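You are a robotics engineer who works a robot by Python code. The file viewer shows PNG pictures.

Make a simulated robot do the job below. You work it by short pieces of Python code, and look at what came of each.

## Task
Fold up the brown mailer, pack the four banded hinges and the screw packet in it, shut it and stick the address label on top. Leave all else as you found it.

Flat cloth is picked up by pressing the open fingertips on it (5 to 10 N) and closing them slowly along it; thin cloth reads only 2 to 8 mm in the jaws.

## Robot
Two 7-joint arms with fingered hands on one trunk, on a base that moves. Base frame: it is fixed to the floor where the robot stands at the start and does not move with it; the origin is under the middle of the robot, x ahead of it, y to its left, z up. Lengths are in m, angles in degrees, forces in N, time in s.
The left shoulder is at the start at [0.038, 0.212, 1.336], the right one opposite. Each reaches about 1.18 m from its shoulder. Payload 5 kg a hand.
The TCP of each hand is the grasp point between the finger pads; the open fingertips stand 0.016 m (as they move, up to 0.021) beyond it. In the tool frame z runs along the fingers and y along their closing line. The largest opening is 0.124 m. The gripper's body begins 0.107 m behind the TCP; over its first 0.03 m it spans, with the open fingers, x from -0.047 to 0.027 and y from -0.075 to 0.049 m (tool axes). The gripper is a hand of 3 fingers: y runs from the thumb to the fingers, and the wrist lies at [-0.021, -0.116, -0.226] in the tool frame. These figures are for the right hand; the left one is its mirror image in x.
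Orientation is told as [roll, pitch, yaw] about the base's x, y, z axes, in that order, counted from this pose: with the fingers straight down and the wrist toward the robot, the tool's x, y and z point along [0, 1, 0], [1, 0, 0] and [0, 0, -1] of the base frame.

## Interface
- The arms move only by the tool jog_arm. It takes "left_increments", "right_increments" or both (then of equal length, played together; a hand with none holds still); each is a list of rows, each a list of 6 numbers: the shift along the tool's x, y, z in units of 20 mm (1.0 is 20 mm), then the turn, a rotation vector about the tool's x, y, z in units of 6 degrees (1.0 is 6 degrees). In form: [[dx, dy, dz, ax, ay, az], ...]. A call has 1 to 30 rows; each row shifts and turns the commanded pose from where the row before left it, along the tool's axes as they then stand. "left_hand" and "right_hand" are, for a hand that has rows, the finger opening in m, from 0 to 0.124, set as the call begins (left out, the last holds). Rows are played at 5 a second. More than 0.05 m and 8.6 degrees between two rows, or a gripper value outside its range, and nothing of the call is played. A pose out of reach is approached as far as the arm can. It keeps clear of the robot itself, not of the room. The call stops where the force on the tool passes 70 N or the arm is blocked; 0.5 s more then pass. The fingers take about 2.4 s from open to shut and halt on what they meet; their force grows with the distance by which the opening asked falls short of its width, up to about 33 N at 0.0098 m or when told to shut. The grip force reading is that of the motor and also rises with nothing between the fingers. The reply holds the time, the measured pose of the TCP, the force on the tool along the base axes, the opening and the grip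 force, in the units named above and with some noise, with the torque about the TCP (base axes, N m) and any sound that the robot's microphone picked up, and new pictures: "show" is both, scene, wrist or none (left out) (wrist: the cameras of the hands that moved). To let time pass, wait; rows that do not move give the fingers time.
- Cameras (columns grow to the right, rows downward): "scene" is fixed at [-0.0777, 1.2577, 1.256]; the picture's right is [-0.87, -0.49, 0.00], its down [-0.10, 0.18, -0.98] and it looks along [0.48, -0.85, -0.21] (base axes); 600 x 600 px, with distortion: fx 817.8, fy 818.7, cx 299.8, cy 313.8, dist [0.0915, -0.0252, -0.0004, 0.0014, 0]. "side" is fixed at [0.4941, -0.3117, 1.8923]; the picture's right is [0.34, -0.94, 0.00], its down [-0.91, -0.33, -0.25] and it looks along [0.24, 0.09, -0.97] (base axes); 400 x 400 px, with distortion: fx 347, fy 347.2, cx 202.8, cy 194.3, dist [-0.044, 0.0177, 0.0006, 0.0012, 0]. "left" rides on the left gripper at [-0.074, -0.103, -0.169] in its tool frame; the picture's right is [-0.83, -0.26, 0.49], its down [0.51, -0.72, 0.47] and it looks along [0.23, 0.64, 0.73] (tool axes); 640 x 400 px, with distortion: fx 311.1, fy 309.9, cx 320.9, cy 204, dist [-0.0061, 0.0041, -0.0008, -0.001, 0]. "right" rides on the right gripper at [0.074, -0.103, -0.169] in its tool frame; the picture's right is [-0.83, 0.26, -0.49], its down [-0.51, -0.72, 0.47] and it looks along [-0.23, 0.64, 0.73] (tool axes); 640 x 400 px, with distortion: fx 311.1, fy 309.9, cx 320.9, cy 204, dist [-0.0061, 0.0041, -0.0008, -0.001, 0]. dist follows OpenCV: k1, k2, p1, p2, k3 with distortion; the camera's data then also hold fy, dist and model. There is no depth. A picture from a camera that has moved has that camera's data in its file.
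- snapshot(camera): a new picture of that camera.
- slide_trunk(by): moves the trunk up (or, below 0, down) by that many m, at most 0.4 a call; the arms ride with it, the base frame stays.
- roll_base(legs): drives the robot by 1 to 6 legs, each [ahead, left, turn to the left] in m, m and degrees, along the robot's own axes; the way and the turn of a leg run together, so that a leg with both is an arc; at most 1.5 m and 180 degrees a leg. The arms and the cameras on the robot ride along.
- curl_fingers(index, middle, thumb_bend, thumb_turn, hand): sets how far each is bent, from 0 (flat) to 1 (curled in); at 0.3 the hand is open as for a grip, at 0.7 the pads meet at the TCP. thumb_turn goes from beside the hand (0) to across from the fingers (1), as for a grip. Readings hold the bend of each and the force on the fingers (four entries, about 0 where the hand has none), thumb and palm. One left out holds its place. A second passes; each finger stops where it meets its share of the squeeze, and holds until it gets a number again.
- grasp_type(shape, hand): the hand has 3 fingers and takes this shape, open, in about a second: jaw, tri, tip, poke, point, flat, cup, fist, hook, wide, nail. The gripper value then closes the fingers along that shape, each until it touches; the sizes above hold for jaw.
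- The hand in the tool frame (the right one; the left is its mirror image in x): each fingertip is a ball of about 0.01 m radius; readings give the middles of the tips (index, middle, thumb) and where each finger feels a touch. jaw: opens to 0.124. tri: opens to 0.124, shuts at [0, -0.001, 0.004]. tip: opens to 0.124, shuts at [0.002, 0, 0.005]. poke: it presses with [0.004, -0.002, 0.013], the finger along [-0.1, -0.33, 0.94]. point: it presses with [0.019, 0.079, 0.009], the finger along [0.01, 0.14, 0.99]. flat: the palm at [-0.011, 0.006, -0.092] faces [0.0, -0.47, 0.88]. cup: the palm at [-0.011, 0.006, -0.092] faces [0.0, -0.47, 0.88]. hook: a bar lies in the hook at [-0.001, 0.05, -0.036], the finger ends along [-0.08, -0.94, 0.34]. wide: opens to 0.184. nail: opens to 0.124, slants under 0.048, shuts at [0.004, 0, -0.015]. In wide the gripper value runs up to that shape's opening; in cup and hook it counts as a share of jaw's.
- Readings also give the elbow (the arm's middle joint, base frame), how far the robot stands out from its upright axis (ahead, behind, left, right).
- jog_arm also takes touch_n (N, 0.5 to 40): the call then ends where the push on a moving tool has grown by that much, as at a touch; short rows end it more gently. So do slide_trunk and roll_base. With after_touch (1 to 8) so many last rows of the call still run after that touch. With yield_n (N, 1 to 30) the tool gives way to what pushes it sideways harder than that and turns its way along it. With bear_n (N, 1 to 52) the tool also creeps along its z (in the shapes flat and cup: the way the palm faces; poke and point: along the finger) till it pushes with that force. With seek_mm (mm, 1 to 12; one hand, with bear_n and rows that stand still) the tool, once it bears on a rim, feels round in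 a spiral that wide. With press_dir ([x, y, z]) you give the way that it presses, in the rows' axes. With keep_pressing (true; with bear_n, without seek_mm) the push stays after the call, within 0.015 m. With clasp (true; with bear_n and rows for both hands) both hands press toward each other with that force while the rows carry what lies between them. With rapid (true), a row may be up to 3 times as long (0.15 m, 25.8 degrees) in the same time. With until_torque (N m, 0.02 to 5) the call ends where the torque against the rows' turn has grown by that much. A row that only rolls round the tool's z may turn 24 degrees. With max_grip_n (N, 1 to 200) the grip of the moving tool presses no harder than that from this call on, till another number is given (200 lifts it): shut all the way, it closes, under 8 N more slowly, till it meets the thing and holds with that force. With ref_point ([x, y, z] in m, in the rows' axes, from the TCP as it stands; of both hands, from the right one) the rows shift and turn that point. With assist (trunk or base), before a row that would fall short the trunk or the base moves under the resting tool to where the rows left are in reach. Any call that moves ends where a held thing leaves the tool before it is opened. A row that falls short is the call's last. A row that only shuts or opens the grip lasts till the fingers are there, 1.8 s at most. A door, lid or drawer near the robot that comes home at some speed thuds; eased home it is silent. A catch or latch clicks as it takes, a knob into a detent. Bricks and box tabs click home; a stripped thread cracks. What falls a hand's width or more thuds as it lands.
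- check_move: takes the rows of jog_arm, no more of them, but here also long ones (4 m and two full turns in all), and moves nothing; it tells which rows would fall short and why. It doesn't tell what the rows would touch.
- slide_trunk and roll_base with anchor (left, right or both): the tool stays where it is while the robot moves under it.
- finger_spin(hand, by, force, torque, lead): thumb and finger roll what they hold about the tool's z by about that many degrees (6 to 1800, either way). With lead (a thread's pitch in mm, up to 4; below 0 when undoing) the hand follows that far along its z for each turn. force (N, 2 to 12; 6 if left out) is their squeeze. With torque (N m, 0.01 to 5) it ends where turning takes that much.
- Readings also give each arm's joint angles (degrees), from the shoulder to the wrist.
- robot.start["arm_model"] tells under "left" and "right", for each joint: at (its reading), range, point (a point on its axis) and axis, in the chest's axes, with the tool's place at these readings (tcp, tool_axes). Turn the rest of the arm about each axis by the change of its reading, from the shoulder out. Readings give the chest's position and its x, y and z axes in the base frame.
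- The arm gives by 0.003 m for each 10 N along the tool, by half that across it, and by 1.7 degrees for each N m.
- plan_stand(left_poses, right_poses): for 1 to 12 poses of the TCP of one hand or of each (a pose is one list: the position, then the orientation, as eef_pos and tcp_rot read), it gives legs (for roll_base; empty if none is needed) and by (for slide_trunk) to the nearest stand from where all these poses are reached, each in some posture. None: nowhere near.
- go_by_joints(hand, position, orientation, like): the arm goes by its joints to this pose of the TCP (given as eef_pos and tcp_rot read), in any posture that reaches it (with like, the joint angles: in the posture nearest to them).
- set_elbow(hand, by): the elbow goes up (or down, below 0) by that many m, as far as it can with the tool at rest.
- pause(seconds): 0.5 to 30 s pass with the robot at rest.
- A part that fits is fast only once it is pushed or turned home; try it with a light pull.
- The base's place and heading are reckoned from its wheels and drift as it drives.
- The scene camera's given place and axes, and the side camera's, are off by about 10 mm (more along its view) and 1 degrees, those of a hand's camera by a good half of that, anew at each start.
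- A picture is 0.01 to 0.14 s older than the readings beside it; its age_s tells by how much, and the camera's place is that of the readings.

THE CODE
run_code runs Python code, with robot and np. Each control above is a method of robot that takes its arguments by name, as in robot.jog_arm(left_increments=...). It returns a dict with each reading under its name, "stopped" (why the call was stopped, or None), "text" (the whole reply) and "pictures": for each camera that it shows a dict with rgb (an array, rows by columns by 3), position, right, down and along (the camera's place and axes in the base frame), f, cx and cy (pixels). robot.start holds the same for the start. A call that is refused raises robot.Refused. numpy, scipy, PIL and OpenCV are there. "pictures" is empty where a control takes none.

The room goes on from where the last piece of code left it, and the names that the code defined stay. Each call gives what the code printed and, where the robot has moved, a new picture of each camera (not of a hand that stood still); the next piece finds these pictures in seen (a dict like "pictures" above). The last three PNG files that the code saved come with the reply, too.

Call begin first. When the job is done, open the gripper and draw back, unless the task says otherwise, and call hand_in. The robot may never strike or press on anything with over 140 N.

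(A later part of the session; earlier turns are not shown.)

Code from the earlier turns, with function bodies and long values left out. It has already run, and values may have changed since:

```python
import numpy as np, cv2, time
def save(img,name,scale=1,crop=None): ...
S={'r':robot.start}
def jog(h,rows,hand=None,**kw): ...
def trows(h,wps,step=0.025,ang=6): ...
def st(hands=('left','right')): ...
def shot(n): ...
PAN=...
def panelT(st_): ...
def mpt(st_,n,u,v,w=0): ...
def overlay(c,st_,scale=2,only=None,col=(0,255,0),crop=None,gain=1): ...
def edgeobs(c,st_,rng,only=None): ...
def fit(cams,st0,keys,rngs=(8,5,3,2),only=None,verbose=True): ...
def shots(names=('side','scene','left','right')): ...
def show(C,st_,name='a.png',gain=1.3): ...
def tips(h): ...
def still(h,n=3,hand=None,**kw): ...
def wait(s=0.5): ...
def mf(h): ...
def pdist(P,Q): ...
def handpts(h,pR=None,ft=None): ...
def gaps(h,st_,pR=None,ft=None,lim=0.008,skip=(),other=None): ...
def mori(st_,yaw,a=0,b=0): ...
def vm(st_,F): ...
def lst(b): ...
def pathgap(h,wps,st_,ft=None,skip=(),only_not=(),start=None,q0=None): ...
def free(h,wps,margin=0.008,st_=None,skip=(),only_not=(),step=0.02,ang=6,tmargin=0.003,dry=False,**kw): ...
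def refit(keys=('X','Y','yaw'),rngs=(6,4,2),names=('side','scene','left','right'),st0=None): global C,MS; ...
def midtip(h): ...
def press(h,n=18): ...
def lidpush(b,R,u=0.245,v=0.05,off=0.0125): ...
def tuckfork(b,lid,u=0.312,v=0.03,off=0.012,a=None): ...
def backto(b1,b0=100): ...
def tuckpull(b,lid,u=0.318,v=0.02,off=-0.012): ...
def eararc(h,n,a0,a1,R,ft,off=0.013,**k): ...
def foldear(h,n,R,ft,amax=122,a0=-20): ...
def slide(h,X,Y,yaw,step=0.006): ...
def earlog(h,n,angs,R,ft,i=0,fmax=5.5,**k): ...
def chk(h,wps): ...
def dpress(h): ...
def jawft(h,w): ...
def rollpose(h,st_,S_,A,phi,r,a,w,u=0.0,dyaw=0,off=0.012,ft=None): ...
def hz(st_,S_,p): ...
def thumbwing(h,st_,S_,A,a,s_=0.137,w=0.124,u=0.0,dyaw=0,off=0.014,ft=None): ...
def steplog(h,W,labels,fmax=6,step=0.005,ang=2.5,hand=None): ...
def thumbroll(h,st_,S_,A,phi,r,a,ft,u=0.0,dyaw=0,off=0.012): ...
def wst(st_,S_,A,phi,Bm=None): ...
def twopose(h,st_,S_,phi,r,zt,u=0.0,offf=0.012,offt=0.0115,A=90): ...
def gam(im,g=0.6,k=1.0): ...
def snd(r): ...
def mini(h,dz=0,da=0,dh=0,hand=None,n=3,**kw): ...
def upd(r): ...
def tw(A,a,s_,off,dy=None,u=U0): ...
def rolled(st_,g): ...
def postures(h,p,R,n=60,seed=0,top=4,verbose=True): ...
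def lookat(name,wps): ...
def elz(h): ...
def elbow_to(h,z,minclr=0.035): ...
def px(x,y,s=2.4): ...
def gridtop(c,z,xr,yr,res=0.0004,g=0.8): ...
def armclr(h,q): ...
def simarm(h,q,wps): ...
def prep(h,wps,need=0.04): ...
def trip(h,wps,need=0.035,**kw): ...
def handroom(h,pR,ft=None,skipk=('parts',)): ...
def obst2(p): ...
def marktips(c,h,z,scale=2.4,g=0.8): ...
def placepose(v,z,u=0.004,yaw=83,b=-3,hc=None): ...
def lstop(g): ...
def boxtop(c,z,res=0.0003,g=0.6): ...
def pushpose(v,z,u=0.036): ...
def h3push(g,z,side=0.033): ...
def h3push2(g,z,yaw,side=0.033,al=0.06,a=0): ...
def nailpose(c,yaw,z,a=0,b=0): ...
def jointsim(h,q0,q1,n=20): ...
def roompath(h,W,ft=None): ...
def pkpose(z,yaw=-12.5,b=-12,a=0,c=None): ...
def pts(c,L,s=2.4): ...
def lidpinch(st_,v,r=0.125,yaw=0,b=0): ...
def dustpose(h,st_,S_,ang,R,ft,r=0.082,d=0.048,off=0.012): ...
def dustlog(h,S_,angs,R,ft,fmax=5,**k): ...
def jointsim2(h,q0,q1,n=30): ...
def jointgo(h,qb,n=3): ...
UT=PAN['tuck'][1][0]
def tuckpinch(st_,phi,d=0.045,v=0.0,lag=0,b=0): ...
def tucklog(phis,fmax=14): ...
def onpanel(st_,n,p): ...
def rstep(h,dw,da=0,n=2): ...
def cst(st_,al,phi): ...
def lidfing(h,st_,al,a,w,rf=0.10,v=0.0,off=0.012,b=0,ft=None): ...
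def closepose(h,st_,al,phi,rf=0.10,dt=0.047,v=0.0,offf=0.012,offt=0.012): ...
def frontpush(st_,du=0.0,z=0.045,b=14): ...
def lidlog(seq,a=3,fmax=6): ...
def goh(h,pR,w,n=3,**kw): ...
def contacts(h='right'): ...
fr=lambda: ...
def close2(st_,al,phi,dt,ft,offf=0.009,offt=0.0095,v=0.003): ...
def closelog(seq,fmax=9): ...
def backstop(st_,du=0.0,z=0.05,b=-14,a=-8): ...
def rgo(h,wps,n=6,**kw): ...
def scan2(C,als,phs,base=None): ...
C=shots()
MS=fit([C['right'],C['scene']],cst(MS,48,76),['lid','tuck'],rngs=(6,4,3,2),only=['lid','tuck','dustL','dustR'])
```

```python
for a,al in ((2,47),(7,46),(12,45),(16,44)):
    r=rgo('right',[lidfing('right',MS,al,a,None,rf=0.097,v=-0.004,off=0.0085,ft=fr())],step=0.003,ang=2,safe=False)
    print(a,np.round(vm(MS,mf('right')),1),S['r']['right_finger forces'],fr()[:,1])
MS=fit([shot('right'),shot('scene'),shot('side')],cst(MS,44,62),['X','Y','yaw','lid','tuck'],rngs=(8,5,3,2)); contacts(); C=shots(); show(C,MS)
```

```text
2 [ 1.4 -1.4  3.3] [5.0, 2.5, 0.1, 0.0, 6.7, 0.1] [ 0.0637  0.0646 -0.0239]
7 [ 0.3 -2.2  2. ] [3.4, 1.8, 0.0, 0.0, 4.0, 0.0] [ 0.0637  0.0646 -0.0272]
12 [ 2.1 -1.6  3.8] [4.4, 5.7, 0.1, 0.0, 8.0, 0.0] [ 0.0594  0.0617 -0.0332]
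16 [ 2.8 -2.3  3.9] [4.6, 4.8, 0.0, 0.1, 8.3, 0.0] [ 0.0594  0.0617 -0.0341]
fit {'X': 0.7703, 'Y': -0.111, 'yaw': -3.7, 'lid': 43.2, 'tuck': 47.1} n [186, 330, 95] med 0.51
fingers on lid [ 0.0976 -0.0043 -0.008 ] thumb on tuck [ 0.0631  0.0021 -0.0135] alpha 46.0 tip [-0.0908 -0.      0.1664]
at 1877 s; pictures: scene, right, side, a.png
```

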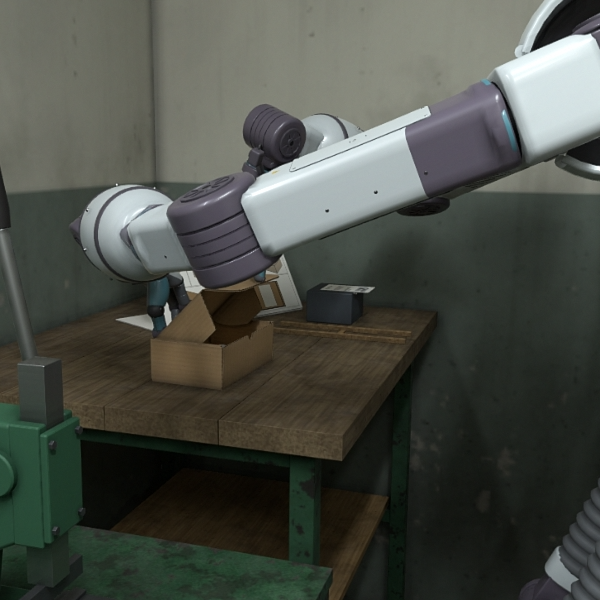

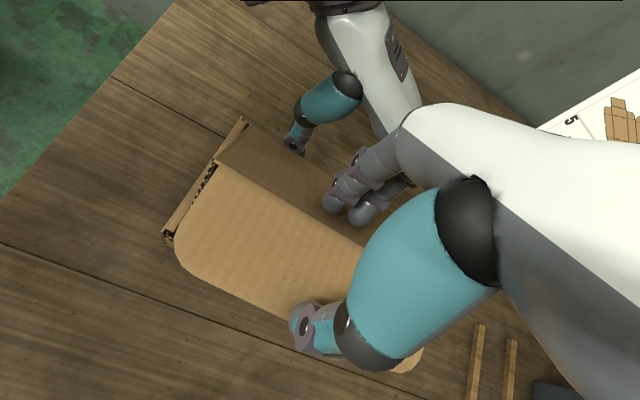

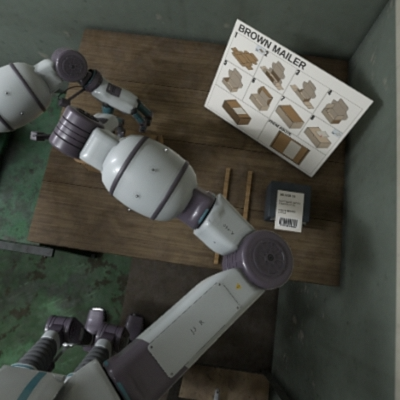

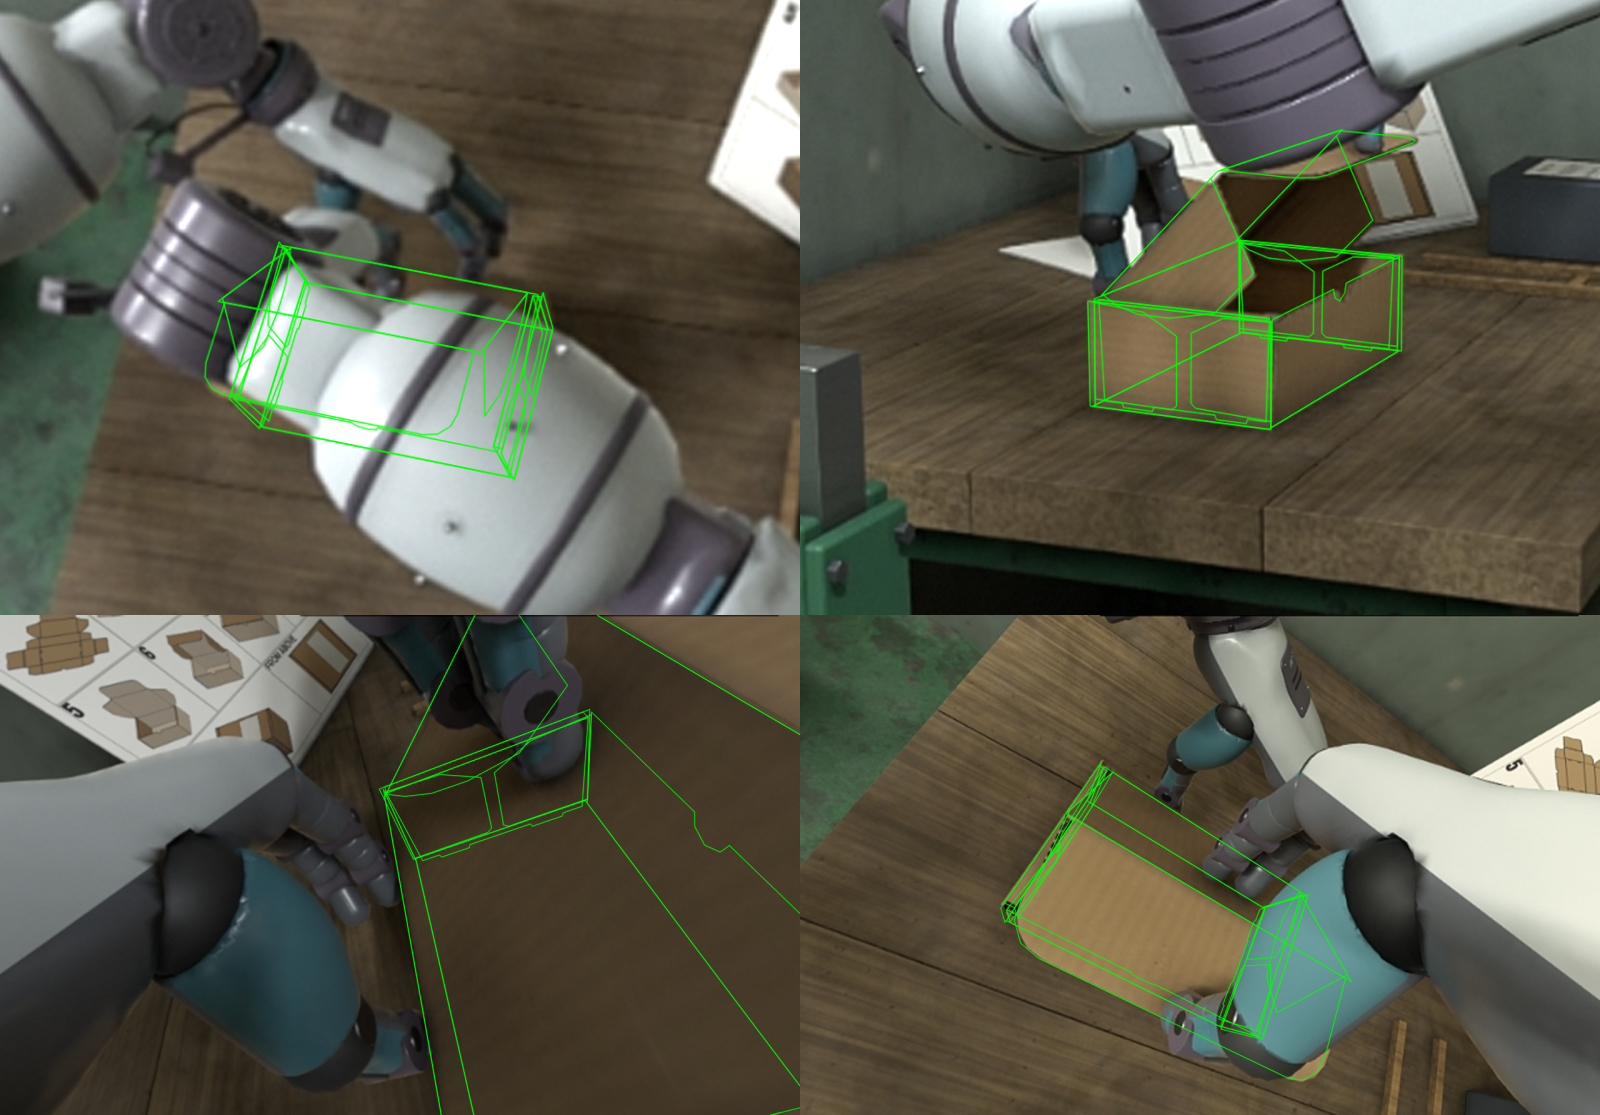

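```python
upd(robot.curl_fingers(thumb_bend=0.42,hand='right')); wait(1.0); print(fr().tolist(),S['r']['right_bend'],S['r']['right_finger forces'])
MS=fit([shot('right'),shot('scene'),shot('side')],cst(MS,46,53),['X','Y','yaw','lid','tuck'],rngs=(8,5,3,2)); contacts(); C=shots(); show(C,MS)
```

```text
[[0.0087, 0.0618, 0.0049], [-0.0156, 0.0624, 0.0055], [0.0017, -0.0511, 0.0031]] [0.36, 0.36, 0.46, 0.99] [0.8, 0.3, 0.0, 0.0, 0.1, 0.0]
fit {'X': 0.7707, 'Y': -0.11, 'yaw': -3.3, 'lid': 44.4, 'tuck': 53.1} n [188, 346, 77] med 0.65
fingers on lid [ 0.0956 -0.0047 -0.0087] thumb on tuck [ 0.0755  0.0007 -0.0288] alpha 44.7 tip [-0.0921  0.      0.1561]
at 1879 s; pictures: scene, right, side, a.png
```

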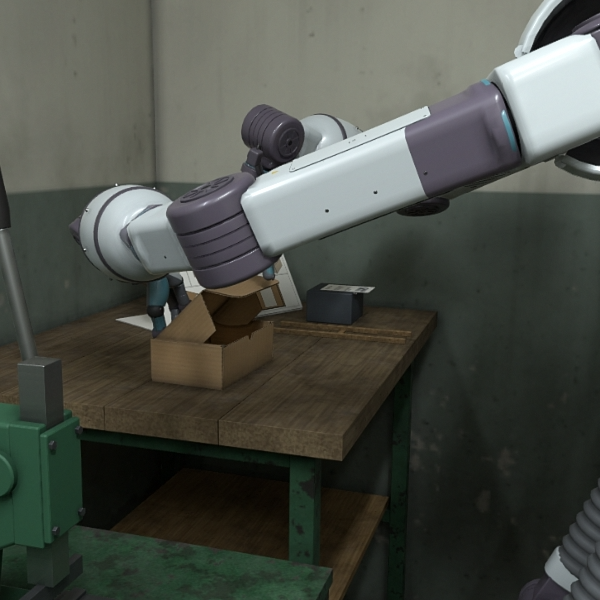

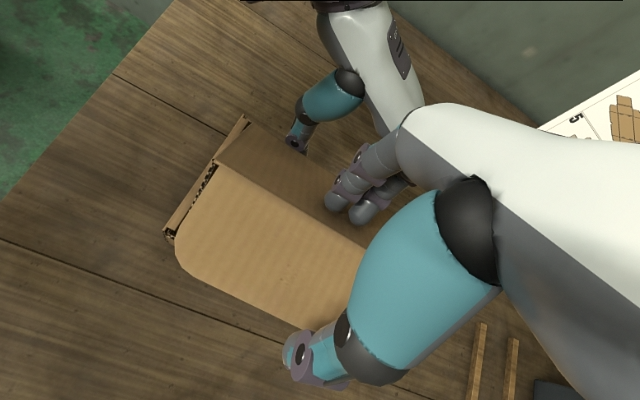

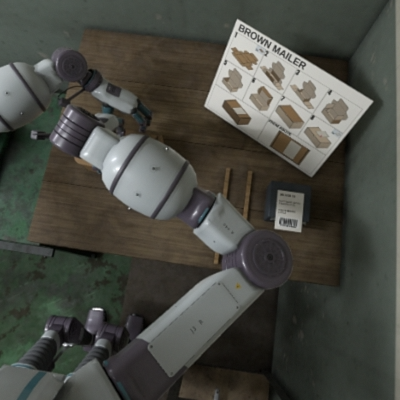

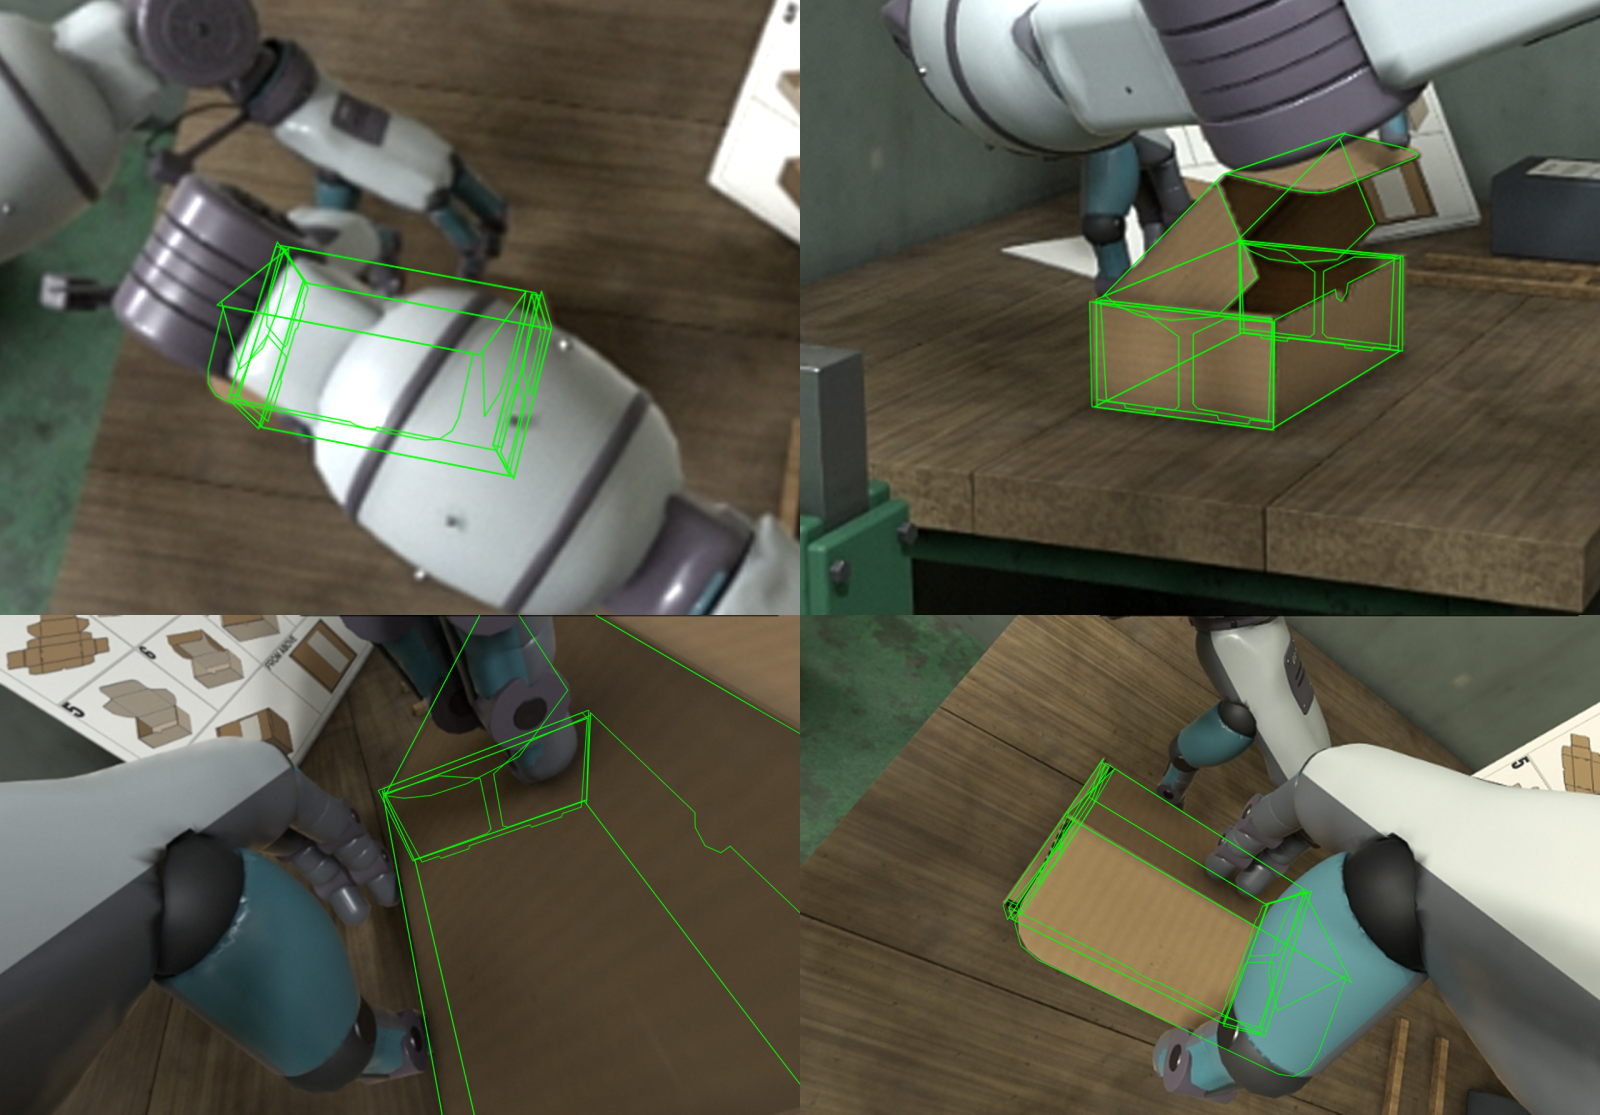

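```python
upd(robot.curl_fingers(thumb_bend=0.58,hand='right')); upd(robot.curl_fingers(thumb_bend=0.66,hand='right')); wait(0.6); print(fr().tolist(),S['r']['right_bend'],S['r']['right_finger forces']); contacts()
FT=fr().copy()
def closelog(seq,ft,fmax=10,offf=0.009,offt=0.0115):
    for al,ph,dt in seq:
        pR,rf,a=close2(MS,al,ph,dt,ft,v=0.0,offf=offf,offt=offt)
        for tr in range(8):
            r=jog('right',trows('right',[pR],0.005,3.5))
            if not(r['stopped'] and 'left the tool' in r['stopped']): break
        F=mf('right'); print(al,ph,'rf',rf,'a',a,'tries',tr,np.round(vm(MS,F),1),S['r']['right_finger forces'],fr()[:,1],'L',np.round(vm(MS,mf('left')),1))
        if r['stopped'] or np.linalg.norm(F)>fmax or max(S['r']['right_finger forces'])>11: print('halt',r['stopped']); return False
    return True
def rfit(al,ph,keys=('X','Y','yaw','lid','tuck'),rngs=(8,5,3,2)):
    global MS,C
    C=shots(); MS=fit([C['right'],C['scene'],C['side']],cst(MS,al,ph),list(keys),rngs=rngs); contacts()
closelog([(44,56,0.044),(44,63,0.044),(43,70,0.044),(43,77,0.044),(42,84,0.044),(42,90,0.044)],FT)
rfit(42,89); show(C,MS)
```

```text
[[0.0083, 0.0608, 0.0058], [-0.0152, 0.0622, 0.0039], [0.0056, -0.0163, 0.0026]] [0.37, 0.36, 0.5, 0.99] [1.0, 0.4, 0.1, 0.0, 0.0, 0.0]
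fingers on lid [ 0.0961 -0.0048 -0.0088] thumb on tuck [ 0.0435  0.0047 -0.0144] alpha 44.7 tip [-0.0921  0.      0.1561]
44 56 rf 0.095 a 12.2 tries 0 [ 0.2 -0.6  0.2] [0.1, 0.3, 0.0, 0.0, 0.4, 0.1] [ 0.0642  0.0622 -0.0163] L [-0.1 -0.6  0.4]
44 63 rf 0.094 a 8.8 tries 0 [ 0.3 -0.9  0.4] [0.0, 0.0, 0.0, 0.1, 0.9, 0.1] [ 0.0575  0.0622 -0.0133] L [ 0.2 -0.5  0.3]
43 70 rf 0.092 a 4.7 tries 0 [-0.7  0.2  0.1] [0.0, 0.0, 0.0, 0.0, 0.7, 0.0] [ 0.0609  0.0622 -0.0147] L [-1.3 -0.6  0. ]
43 77 rf 0.089 a 2.0 tries 0 [-0.6 -0.6  1.9] [0.0, 0.1, 0.0, 0.0, 1.7, 0.0] [ 0.0609  0.0622 -0.0112] L [-0.1  0.3  0.2]
42 84 rf 0.086 a -1.0 tries 0 [-1.4  0.7  2.8] [1.3, 0.0, 0.2, 0.1, 1.9, 0.1] [ 0.0585  0.0622 -0.0113] L [ 0.6  0.4 -0.8]
42 90 rf 0.083 a -2.6 tries 0 [-0.   0.7  1.4] [0.0, 0.0, 0.1, 0.0, 1.7, 0.0] [ 0.0611  0.0622 -0.0183] L [ 1.3 -0.6  0.8]
fit {'X': 0.7723, 'Y': -0.1098, 'yaw': -3.1, 'lid': 51.7, 'tuck': 97.9} n [254, 314, 251] med 0.45
fingers on lid [ 0.082  -0.0082 -0.0147] thumb on tuck [ 0.0324 -0.0051 -0.0214] alpha 37.5 tip [-0.0697  0.      0.0956]
at 1889 s; pictures: scene, right, side, a.png
```

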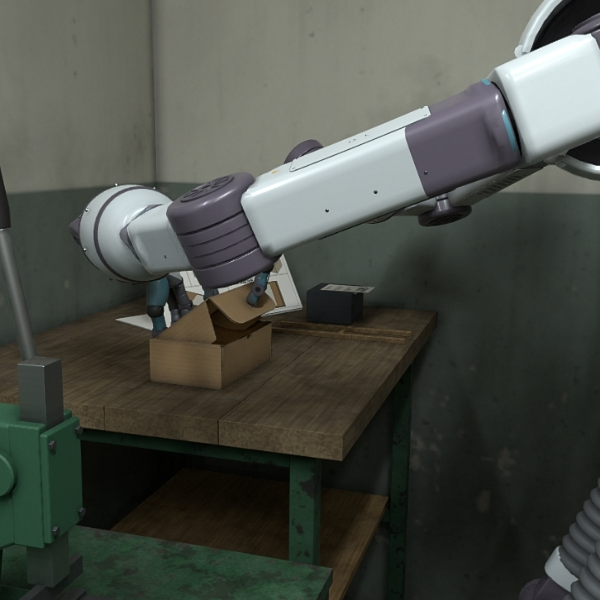

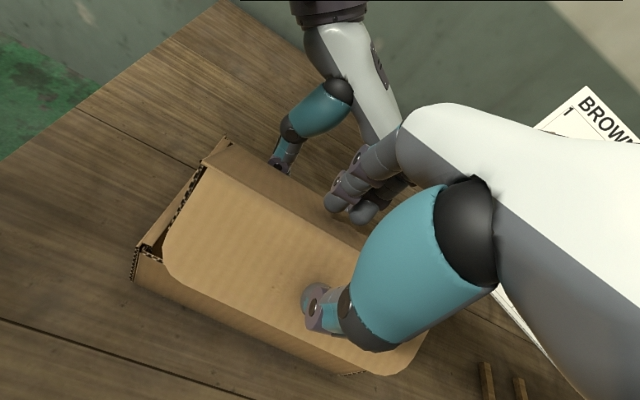

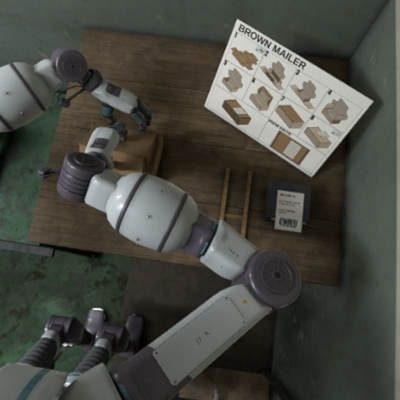

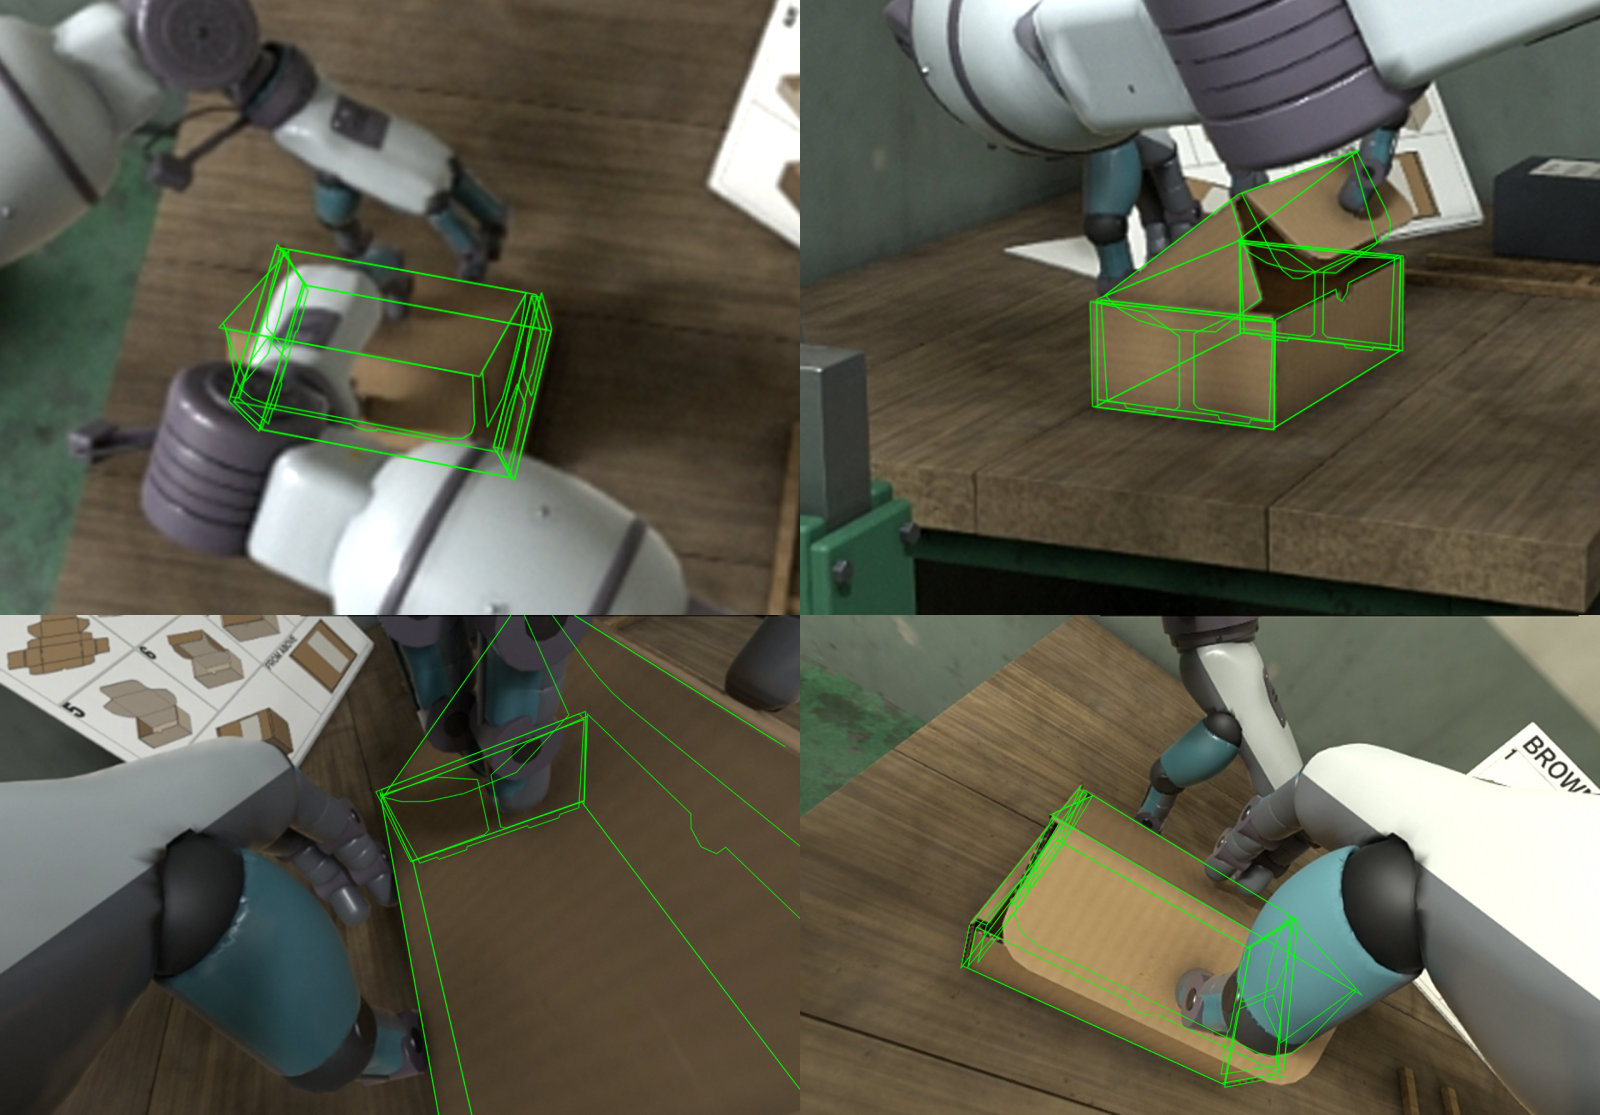

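```python
def rfit(al,ph,da=(-4,0,4),dp=(-14,-7,0,7),keys=('X','Y','yaw','lid','tuck')):
    global MS,C
    C=shots(); cams=[C['right'],C['scene']]; best=[]
    for a_ in da:
        for p_ in dp:
            s2=fit(cams,cst(MS,al+a_,ph+p_),['lid','tuck'],rngs=(6,3),only=['tuck','dustL'],verbose=False)
            sc=sum(edgeobs(c,s2,1.5,only=['tuck'])[3].sum() for c in cams); best.append((sc,s2['lid'],s2['tuck']))
    best.sort(reverse=True)
    MS=fit(cams+[C['side']],{**MS,'lid':best[0][1],'tuck':best[0][2]},list(keys),rngs=(3,2)); contacts()
rfit(38,82); show(C,MS)
for k in range(3): wait(0.5); print(fr().tolist(),S['r']['right_bend'],S['r']['right_finger forces'])
```

```text
fit {'X': 0.7723, 'Y': -0.11, 'yaw': -3.1, 'lid': 52.4, 'tuck': 75.9} n [265, 314, 241] med 0.47
fingers on lid [ 0.0819 -0.008  -0.0156] thumb on tuck [ 0.0364 -0.0049 -0.0086] alpha 36.8 tip [-0.0894 -0.      0.1102]
[[0.0082, 0.0614, 0.0052], [-0.015, 0.0635, 0.0053], [0.0022, -0.0071, -0.0006]] [0.36, 0.36, 0.65, 1.0] [2.5, 0.8, 0.0, 0.0, 4.5, 0.1]
[[0.0074, 0.0558, 0.0059], [-0.0164, 0.0619, 0.005], [0.0023, -0.0176, 0.0025]] [0.39, 0.36, 0.64, 1.0] [0.3, 0.0, 0.0, 0.0, 1.7, 0.1]
[[0.0084, 0.0602, 0.0052], [-0.0164, 0.0619, 0.005], [0.0022, -0.0109, 0.0033]] [0.37, 0.36, 0.68, 1.0] [0.0, 0.1, 0.0, 0.0, 3.9, 0.0]
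at 1891 s; pictures: scene, right, side, a.png
```

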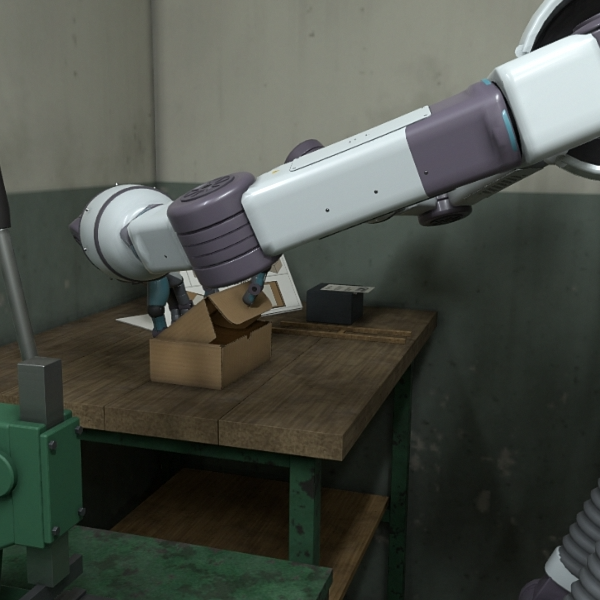

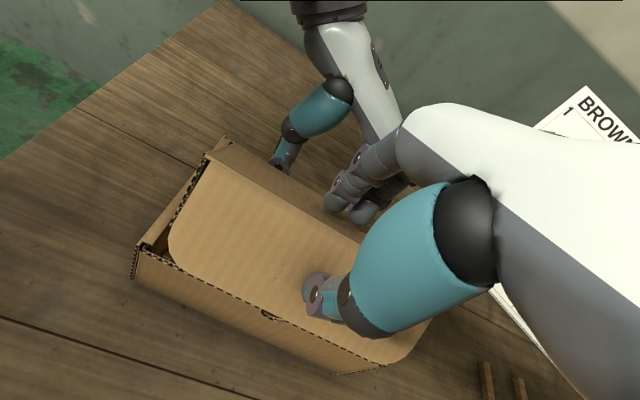

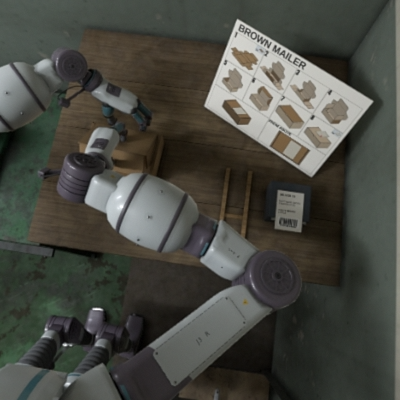

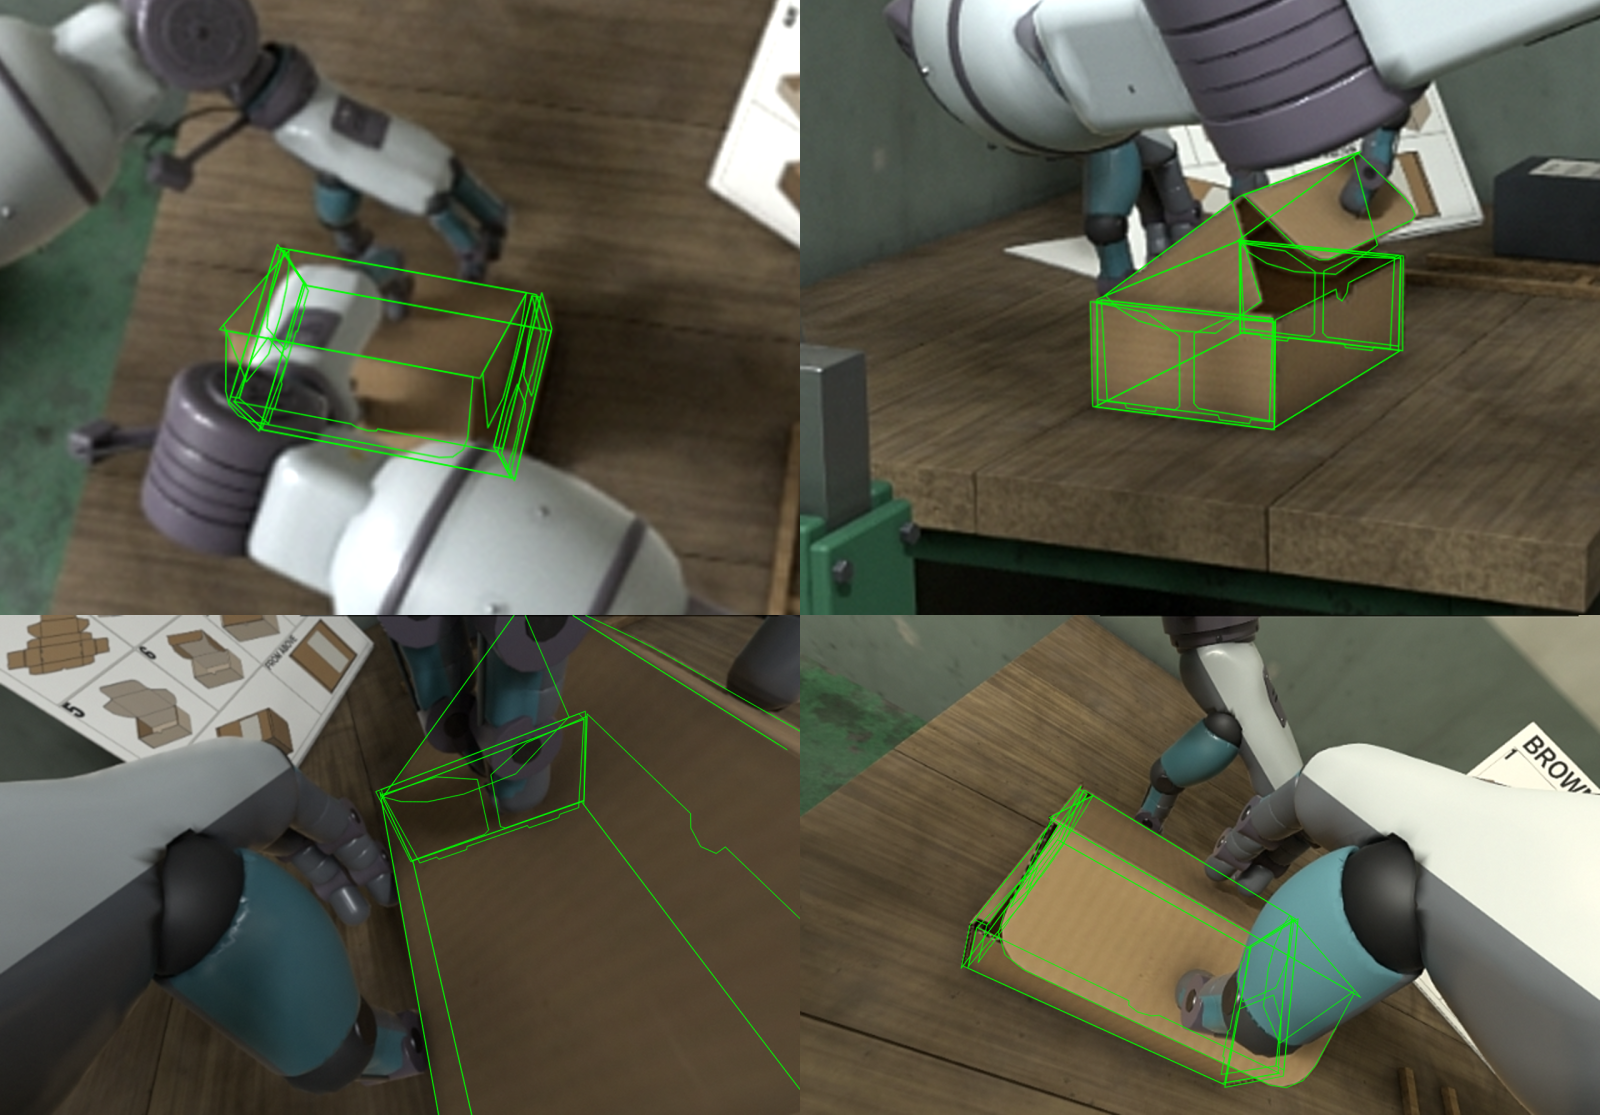

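```python
def thumbpose(st_,al,ph,d,a,ft,off=0.0105,v=0.0):
    R=mori(st_,0,a); return mpt(cst(st_,al,ph),'tuck',UT+d,v,-off)-R@ft[2],R
FTc=np.array([[0.008,0.060,0.005],[-0.016,0.062,0.005],[0.002,-0.012,0.002]])
W=[thumbpose(MS,al,ph,0.036,a,FTc) for al,ph,a in ((42,68,0),(50,62,0),(58,59,0),(66,57,0),(74,55,0),(82,54,0))]
W.append((W[-1][0]+[0,0,0.02],W[-1][1]))
print(pathgap('right',W,cst(MS,37,76),only_not=('lid','tuck','dustL','dustR')))
for w in W:
    r=rgo('right',[w],step=0.005,ang=3,safe=False); print(np.round(vm(MS,mf('right')),1),S['r']['right_finger forces'])
upd(robot.grasp_type(shape='jaw',hand='right')); still('right',8,hand=0.044,max_grip_n=200); wait(0.8); print(fr().tolist(),S['r']['right_grip_width'])
rfit(68,57,da=(-12,-6,0,6),dp=(-4,4)); show(C,MS)
```

```text
((0.0592, 'thbtip', 'front', 0), (0.0197, 'idxtip', 'palm', 5), (0.133, 'idxtip', 'table', 0))
STOP stopped in row 2 (right hand): the held thing left the tool; the commanded pose is now the measured one
[-1.6  0.2  1.4] [0.0, 0.0, 0.0, 0.0, 1.5, 0.1]
[0.9 0.3 1.4] [0.1, 0.0, 0.1, 0.0, 0.2, 0.0]
[-0.1  0.1  0. ] [0.0, 0.1, 0.1, 0.0, 0.0, 0.0]
[ 0.3  0.1 -0.7] [0.1, 0.1, 0.1, 0.0, 0.1, 0.0]
[-0.2  0.9 -0.7] [0.1, 0.0, 0.0, 0.1, 0.1, 0.1]
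[0.1 0.  0. ] [0.1, 0.1, 0.0, 0.1, 0.0, 0.1]
[-0.   0.5  0.4] [0.1, 0.1, 0.0, 0.1, 0.1, 0.0]
[[0.0079, 0.0324, 0.0048], [-0.016, 0.0316, 0.0052], [-0.0001, -0.0332, 0.0026]] 0.0442
fit {'X': 0.773, 'Y': -0.1099, 'yaw': -2.9, 'lid': 35.8, 'tuck': 66.4} n [210, 333, 61] med 0.42
fingers on lid [ 0.1386 -0.0058 -0.0996] thumb on tuck [-0.0242 -0.0017 -0.0668] alpha 53.3 tip [-0.0766  0.      0.1632]
at 1907 s; pictures: scene, right, side, a.png
```

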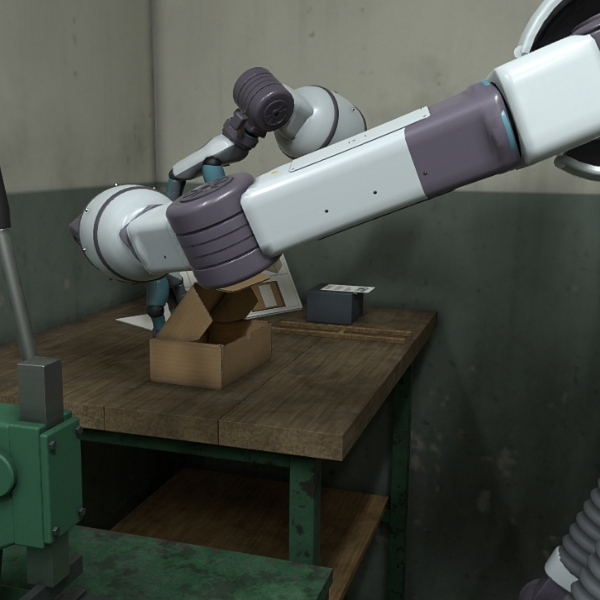

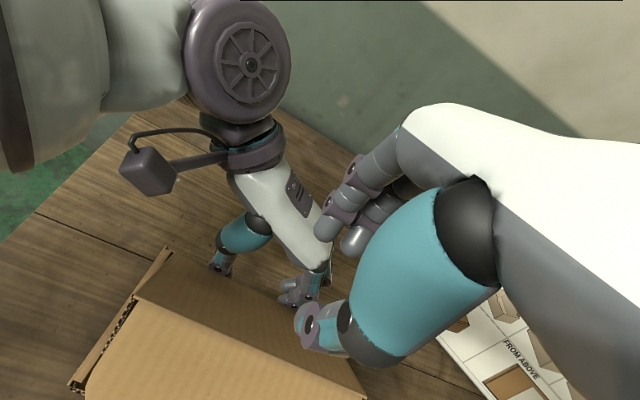

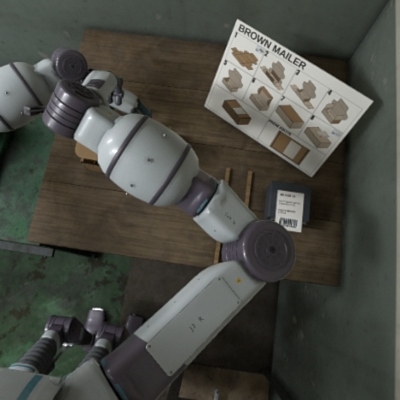

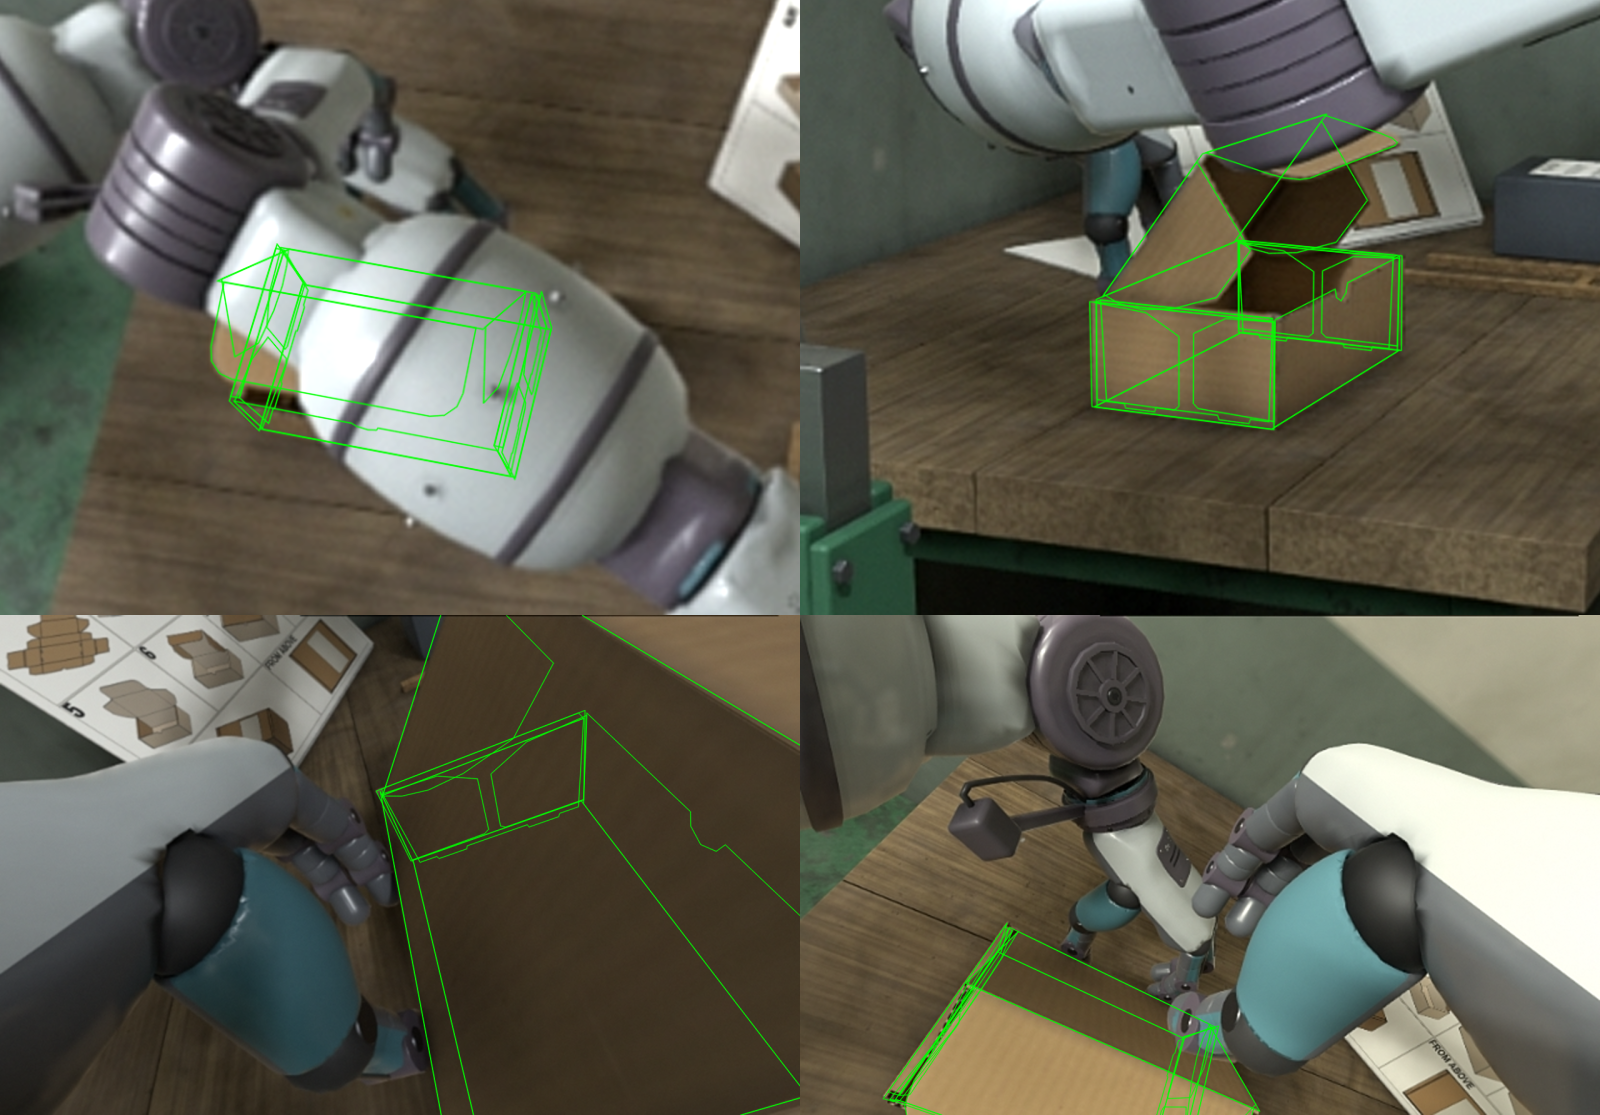

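```python
FT=fr().copy()
def tstep(al,ph,d,offf=0.0115,offt=0.0105):
    pR,rf,a=close2(MS,al,ph,d,FT,v=0.0,offf=offf,offt=offt)
    for tr in range(6):
        r=jog('right',trows('right',[pR],0.004,3))
        if not(r['stopped'] and 'left the tool' in r['stopped']): break
    F=mf('right'); print('>',al,ph,d,'rf',rf,'a',a,'tr',tr,np.round(vm(MS,F),1),S['r']['right_finger forces'],fr()[:,1],'L',np.round(vm(MS,mf('left')),1))
    return not(r['stopped'] or np.linalg.norm(F)>11 or max(S['r']['right_finger forces'])>11)
def dnow(): return float(onpanel(MS,'tuck',tips('right')[2])[0]-UT)
pR,rf,a=close2(MS,53.3,66.4,0.046,FT,v=0.0,offf=0.02,offt=0.02); print(rf,a,gaps('right',MS,pR,lim=0.02,other=handpts('left')))
pR=thumbpose(MS,53.3,66.4,0.046,4,FT,off=0.02); print(gaps('right',MS,pR,lim=0.02,other=handpts('left')))
free('right',[(pR[0]+[0,0,0.025],pR[1]),pR],margin=0.004,step=0.008,ang=3)
for al,ph in ((53,66.5),(50,69),(47,74)):
    r=rgo('right',[thumbpose(MS,al,ph,0.046,4,FT)],step=0.003,ang=3,safe=False); print(al,np.round(vm(MS,mf('right')),1),S['r']['right_finger forces'])
rfit(47,73,da=(-2,2),dp=(-5,3)); show(C,MS); print(gaps('right',MS,lim=0.02))
```

```text
0.126 -2.9 {'lid': ('midtip', 6), 'tuck': ('midtip', 7)}
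{'lid': ('midtip', 1), 'tuck': ('midtip', 4)}
gaps card (0.0012, 'midtip', 'lid', 1) hand (0.0482, 'idxtip', 'palm', 0) room (0.1692, 'midtip', 'table', 1)
Traceback (most recent call last):
  File "code246", line 12, in <module>
    free('right',[(pR[0]+[0,0,0.025],pR[1]),pR],margin=0.004,step=0.008,ang=3)
    ~~~~^^^^^^^^^^^^^^^^^^^^^^^^^^^^^^^^^^^^^^^^^^^^^^^^^^^^^^^^^^^^^^^^^^^^^^
RuntimeError: path too close
at 1907 s; pictures: none, as the robot has not moved
```

```python
def tpose2(al,ph,d,gap=0.003,off=0.0105):
    s2=cst(MS,al,ph); T=panelT(s2)
    for a in np.arange(15,-60,-0.5):
        p,R=thumbpose(MS,al,ph,d,a,FT,off=off); X=FT[:2]@R.T+p
        g=min(pdist(PAN[n][3],(X-T[n][1])@T[n][0]).min() for n in('lid','tuck'))-0.0095
        if g>=gap and all(((X-T['lid'][1])@T['lid'][0])[:,2]<0): break
    return (p,R),a
def tstep(al,ph,d,gap=0.003,off=0.0105):
    pR,a=tpose2(al,ph,d,gap,off)
    for tr in range(6):
        r=jog('right',trows('right',[pR],0.004,3))
        if not(r['stopped'] and 'left the tool' in r['stopped']): break
    F=mf('right'); print('>',al,ph,round(d,4),'a',a,'tr',tr,np.round(vm(MS,F),1),S['r']['right_finger forces'],fr()[:,1],'L',np.round(vm(MS,mf('left')),1))
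    return not(r['stopped'] or np.linalg.norm(F)>11 or max(S['r']['right_finger forces'])>11)
(p,R),a=tpose2(53.3,66.4,0.046); print(a)
free('right',[(p+[0,0,0.035],R),(p+[0,0,0.010],R)],margin=0.003,step=0.008,ang=3)
for al,ph in ((53,66.5),(50,69),(47,74)): 
    if not tstep(al,ph,0.046): break
rfit(47,73,da=(-2,2),dp=(-5,3)); show(C,MS)
```

```text
-0.5
> 53 66.5 0.046 a -0.5 tr 0 [0.8 0.2 0.6] [0.0, 0.0, 0.0, 0.0, 0.4, 0.0] [ 0.0324  0.0316 -0.0332] L [ 2.   0.4 -0.2]
> 50 69 0.046 a -5.5 tr 0 [-0.1  0.4  0.2] [0.0, 0.0, 0.1, 0.0, 0.9, 0.0] [ 0.0324  0.0316 -0.0332] L [ 0.8 -0.2 -0.9]
> 47 74 0.046 a -11.5 tr 0 [-0.   0.2  0.4] [0.1, 0.0, 0.1, 0.0, 1.4, 0.0] [ 0.0324  0.0316 -0.0337] L [ 1.7 -0.1 -0.4]
fit {'X': 0.7724, 'Y': -0.1105, 'yaw': -3.2, 'lid': 43.6, 'tuck': 73.8} n [246, 322, 286] med 0.52
fingers on lid [ 0.1144 -0.0023 -0.0173] thumb on tuck [ 0.0417  0.002  -0.0137] alpha 45.6 tip [-0.0836  0.      0.1355]
at 1913 s; pictures: scene, right, side, a.png
```

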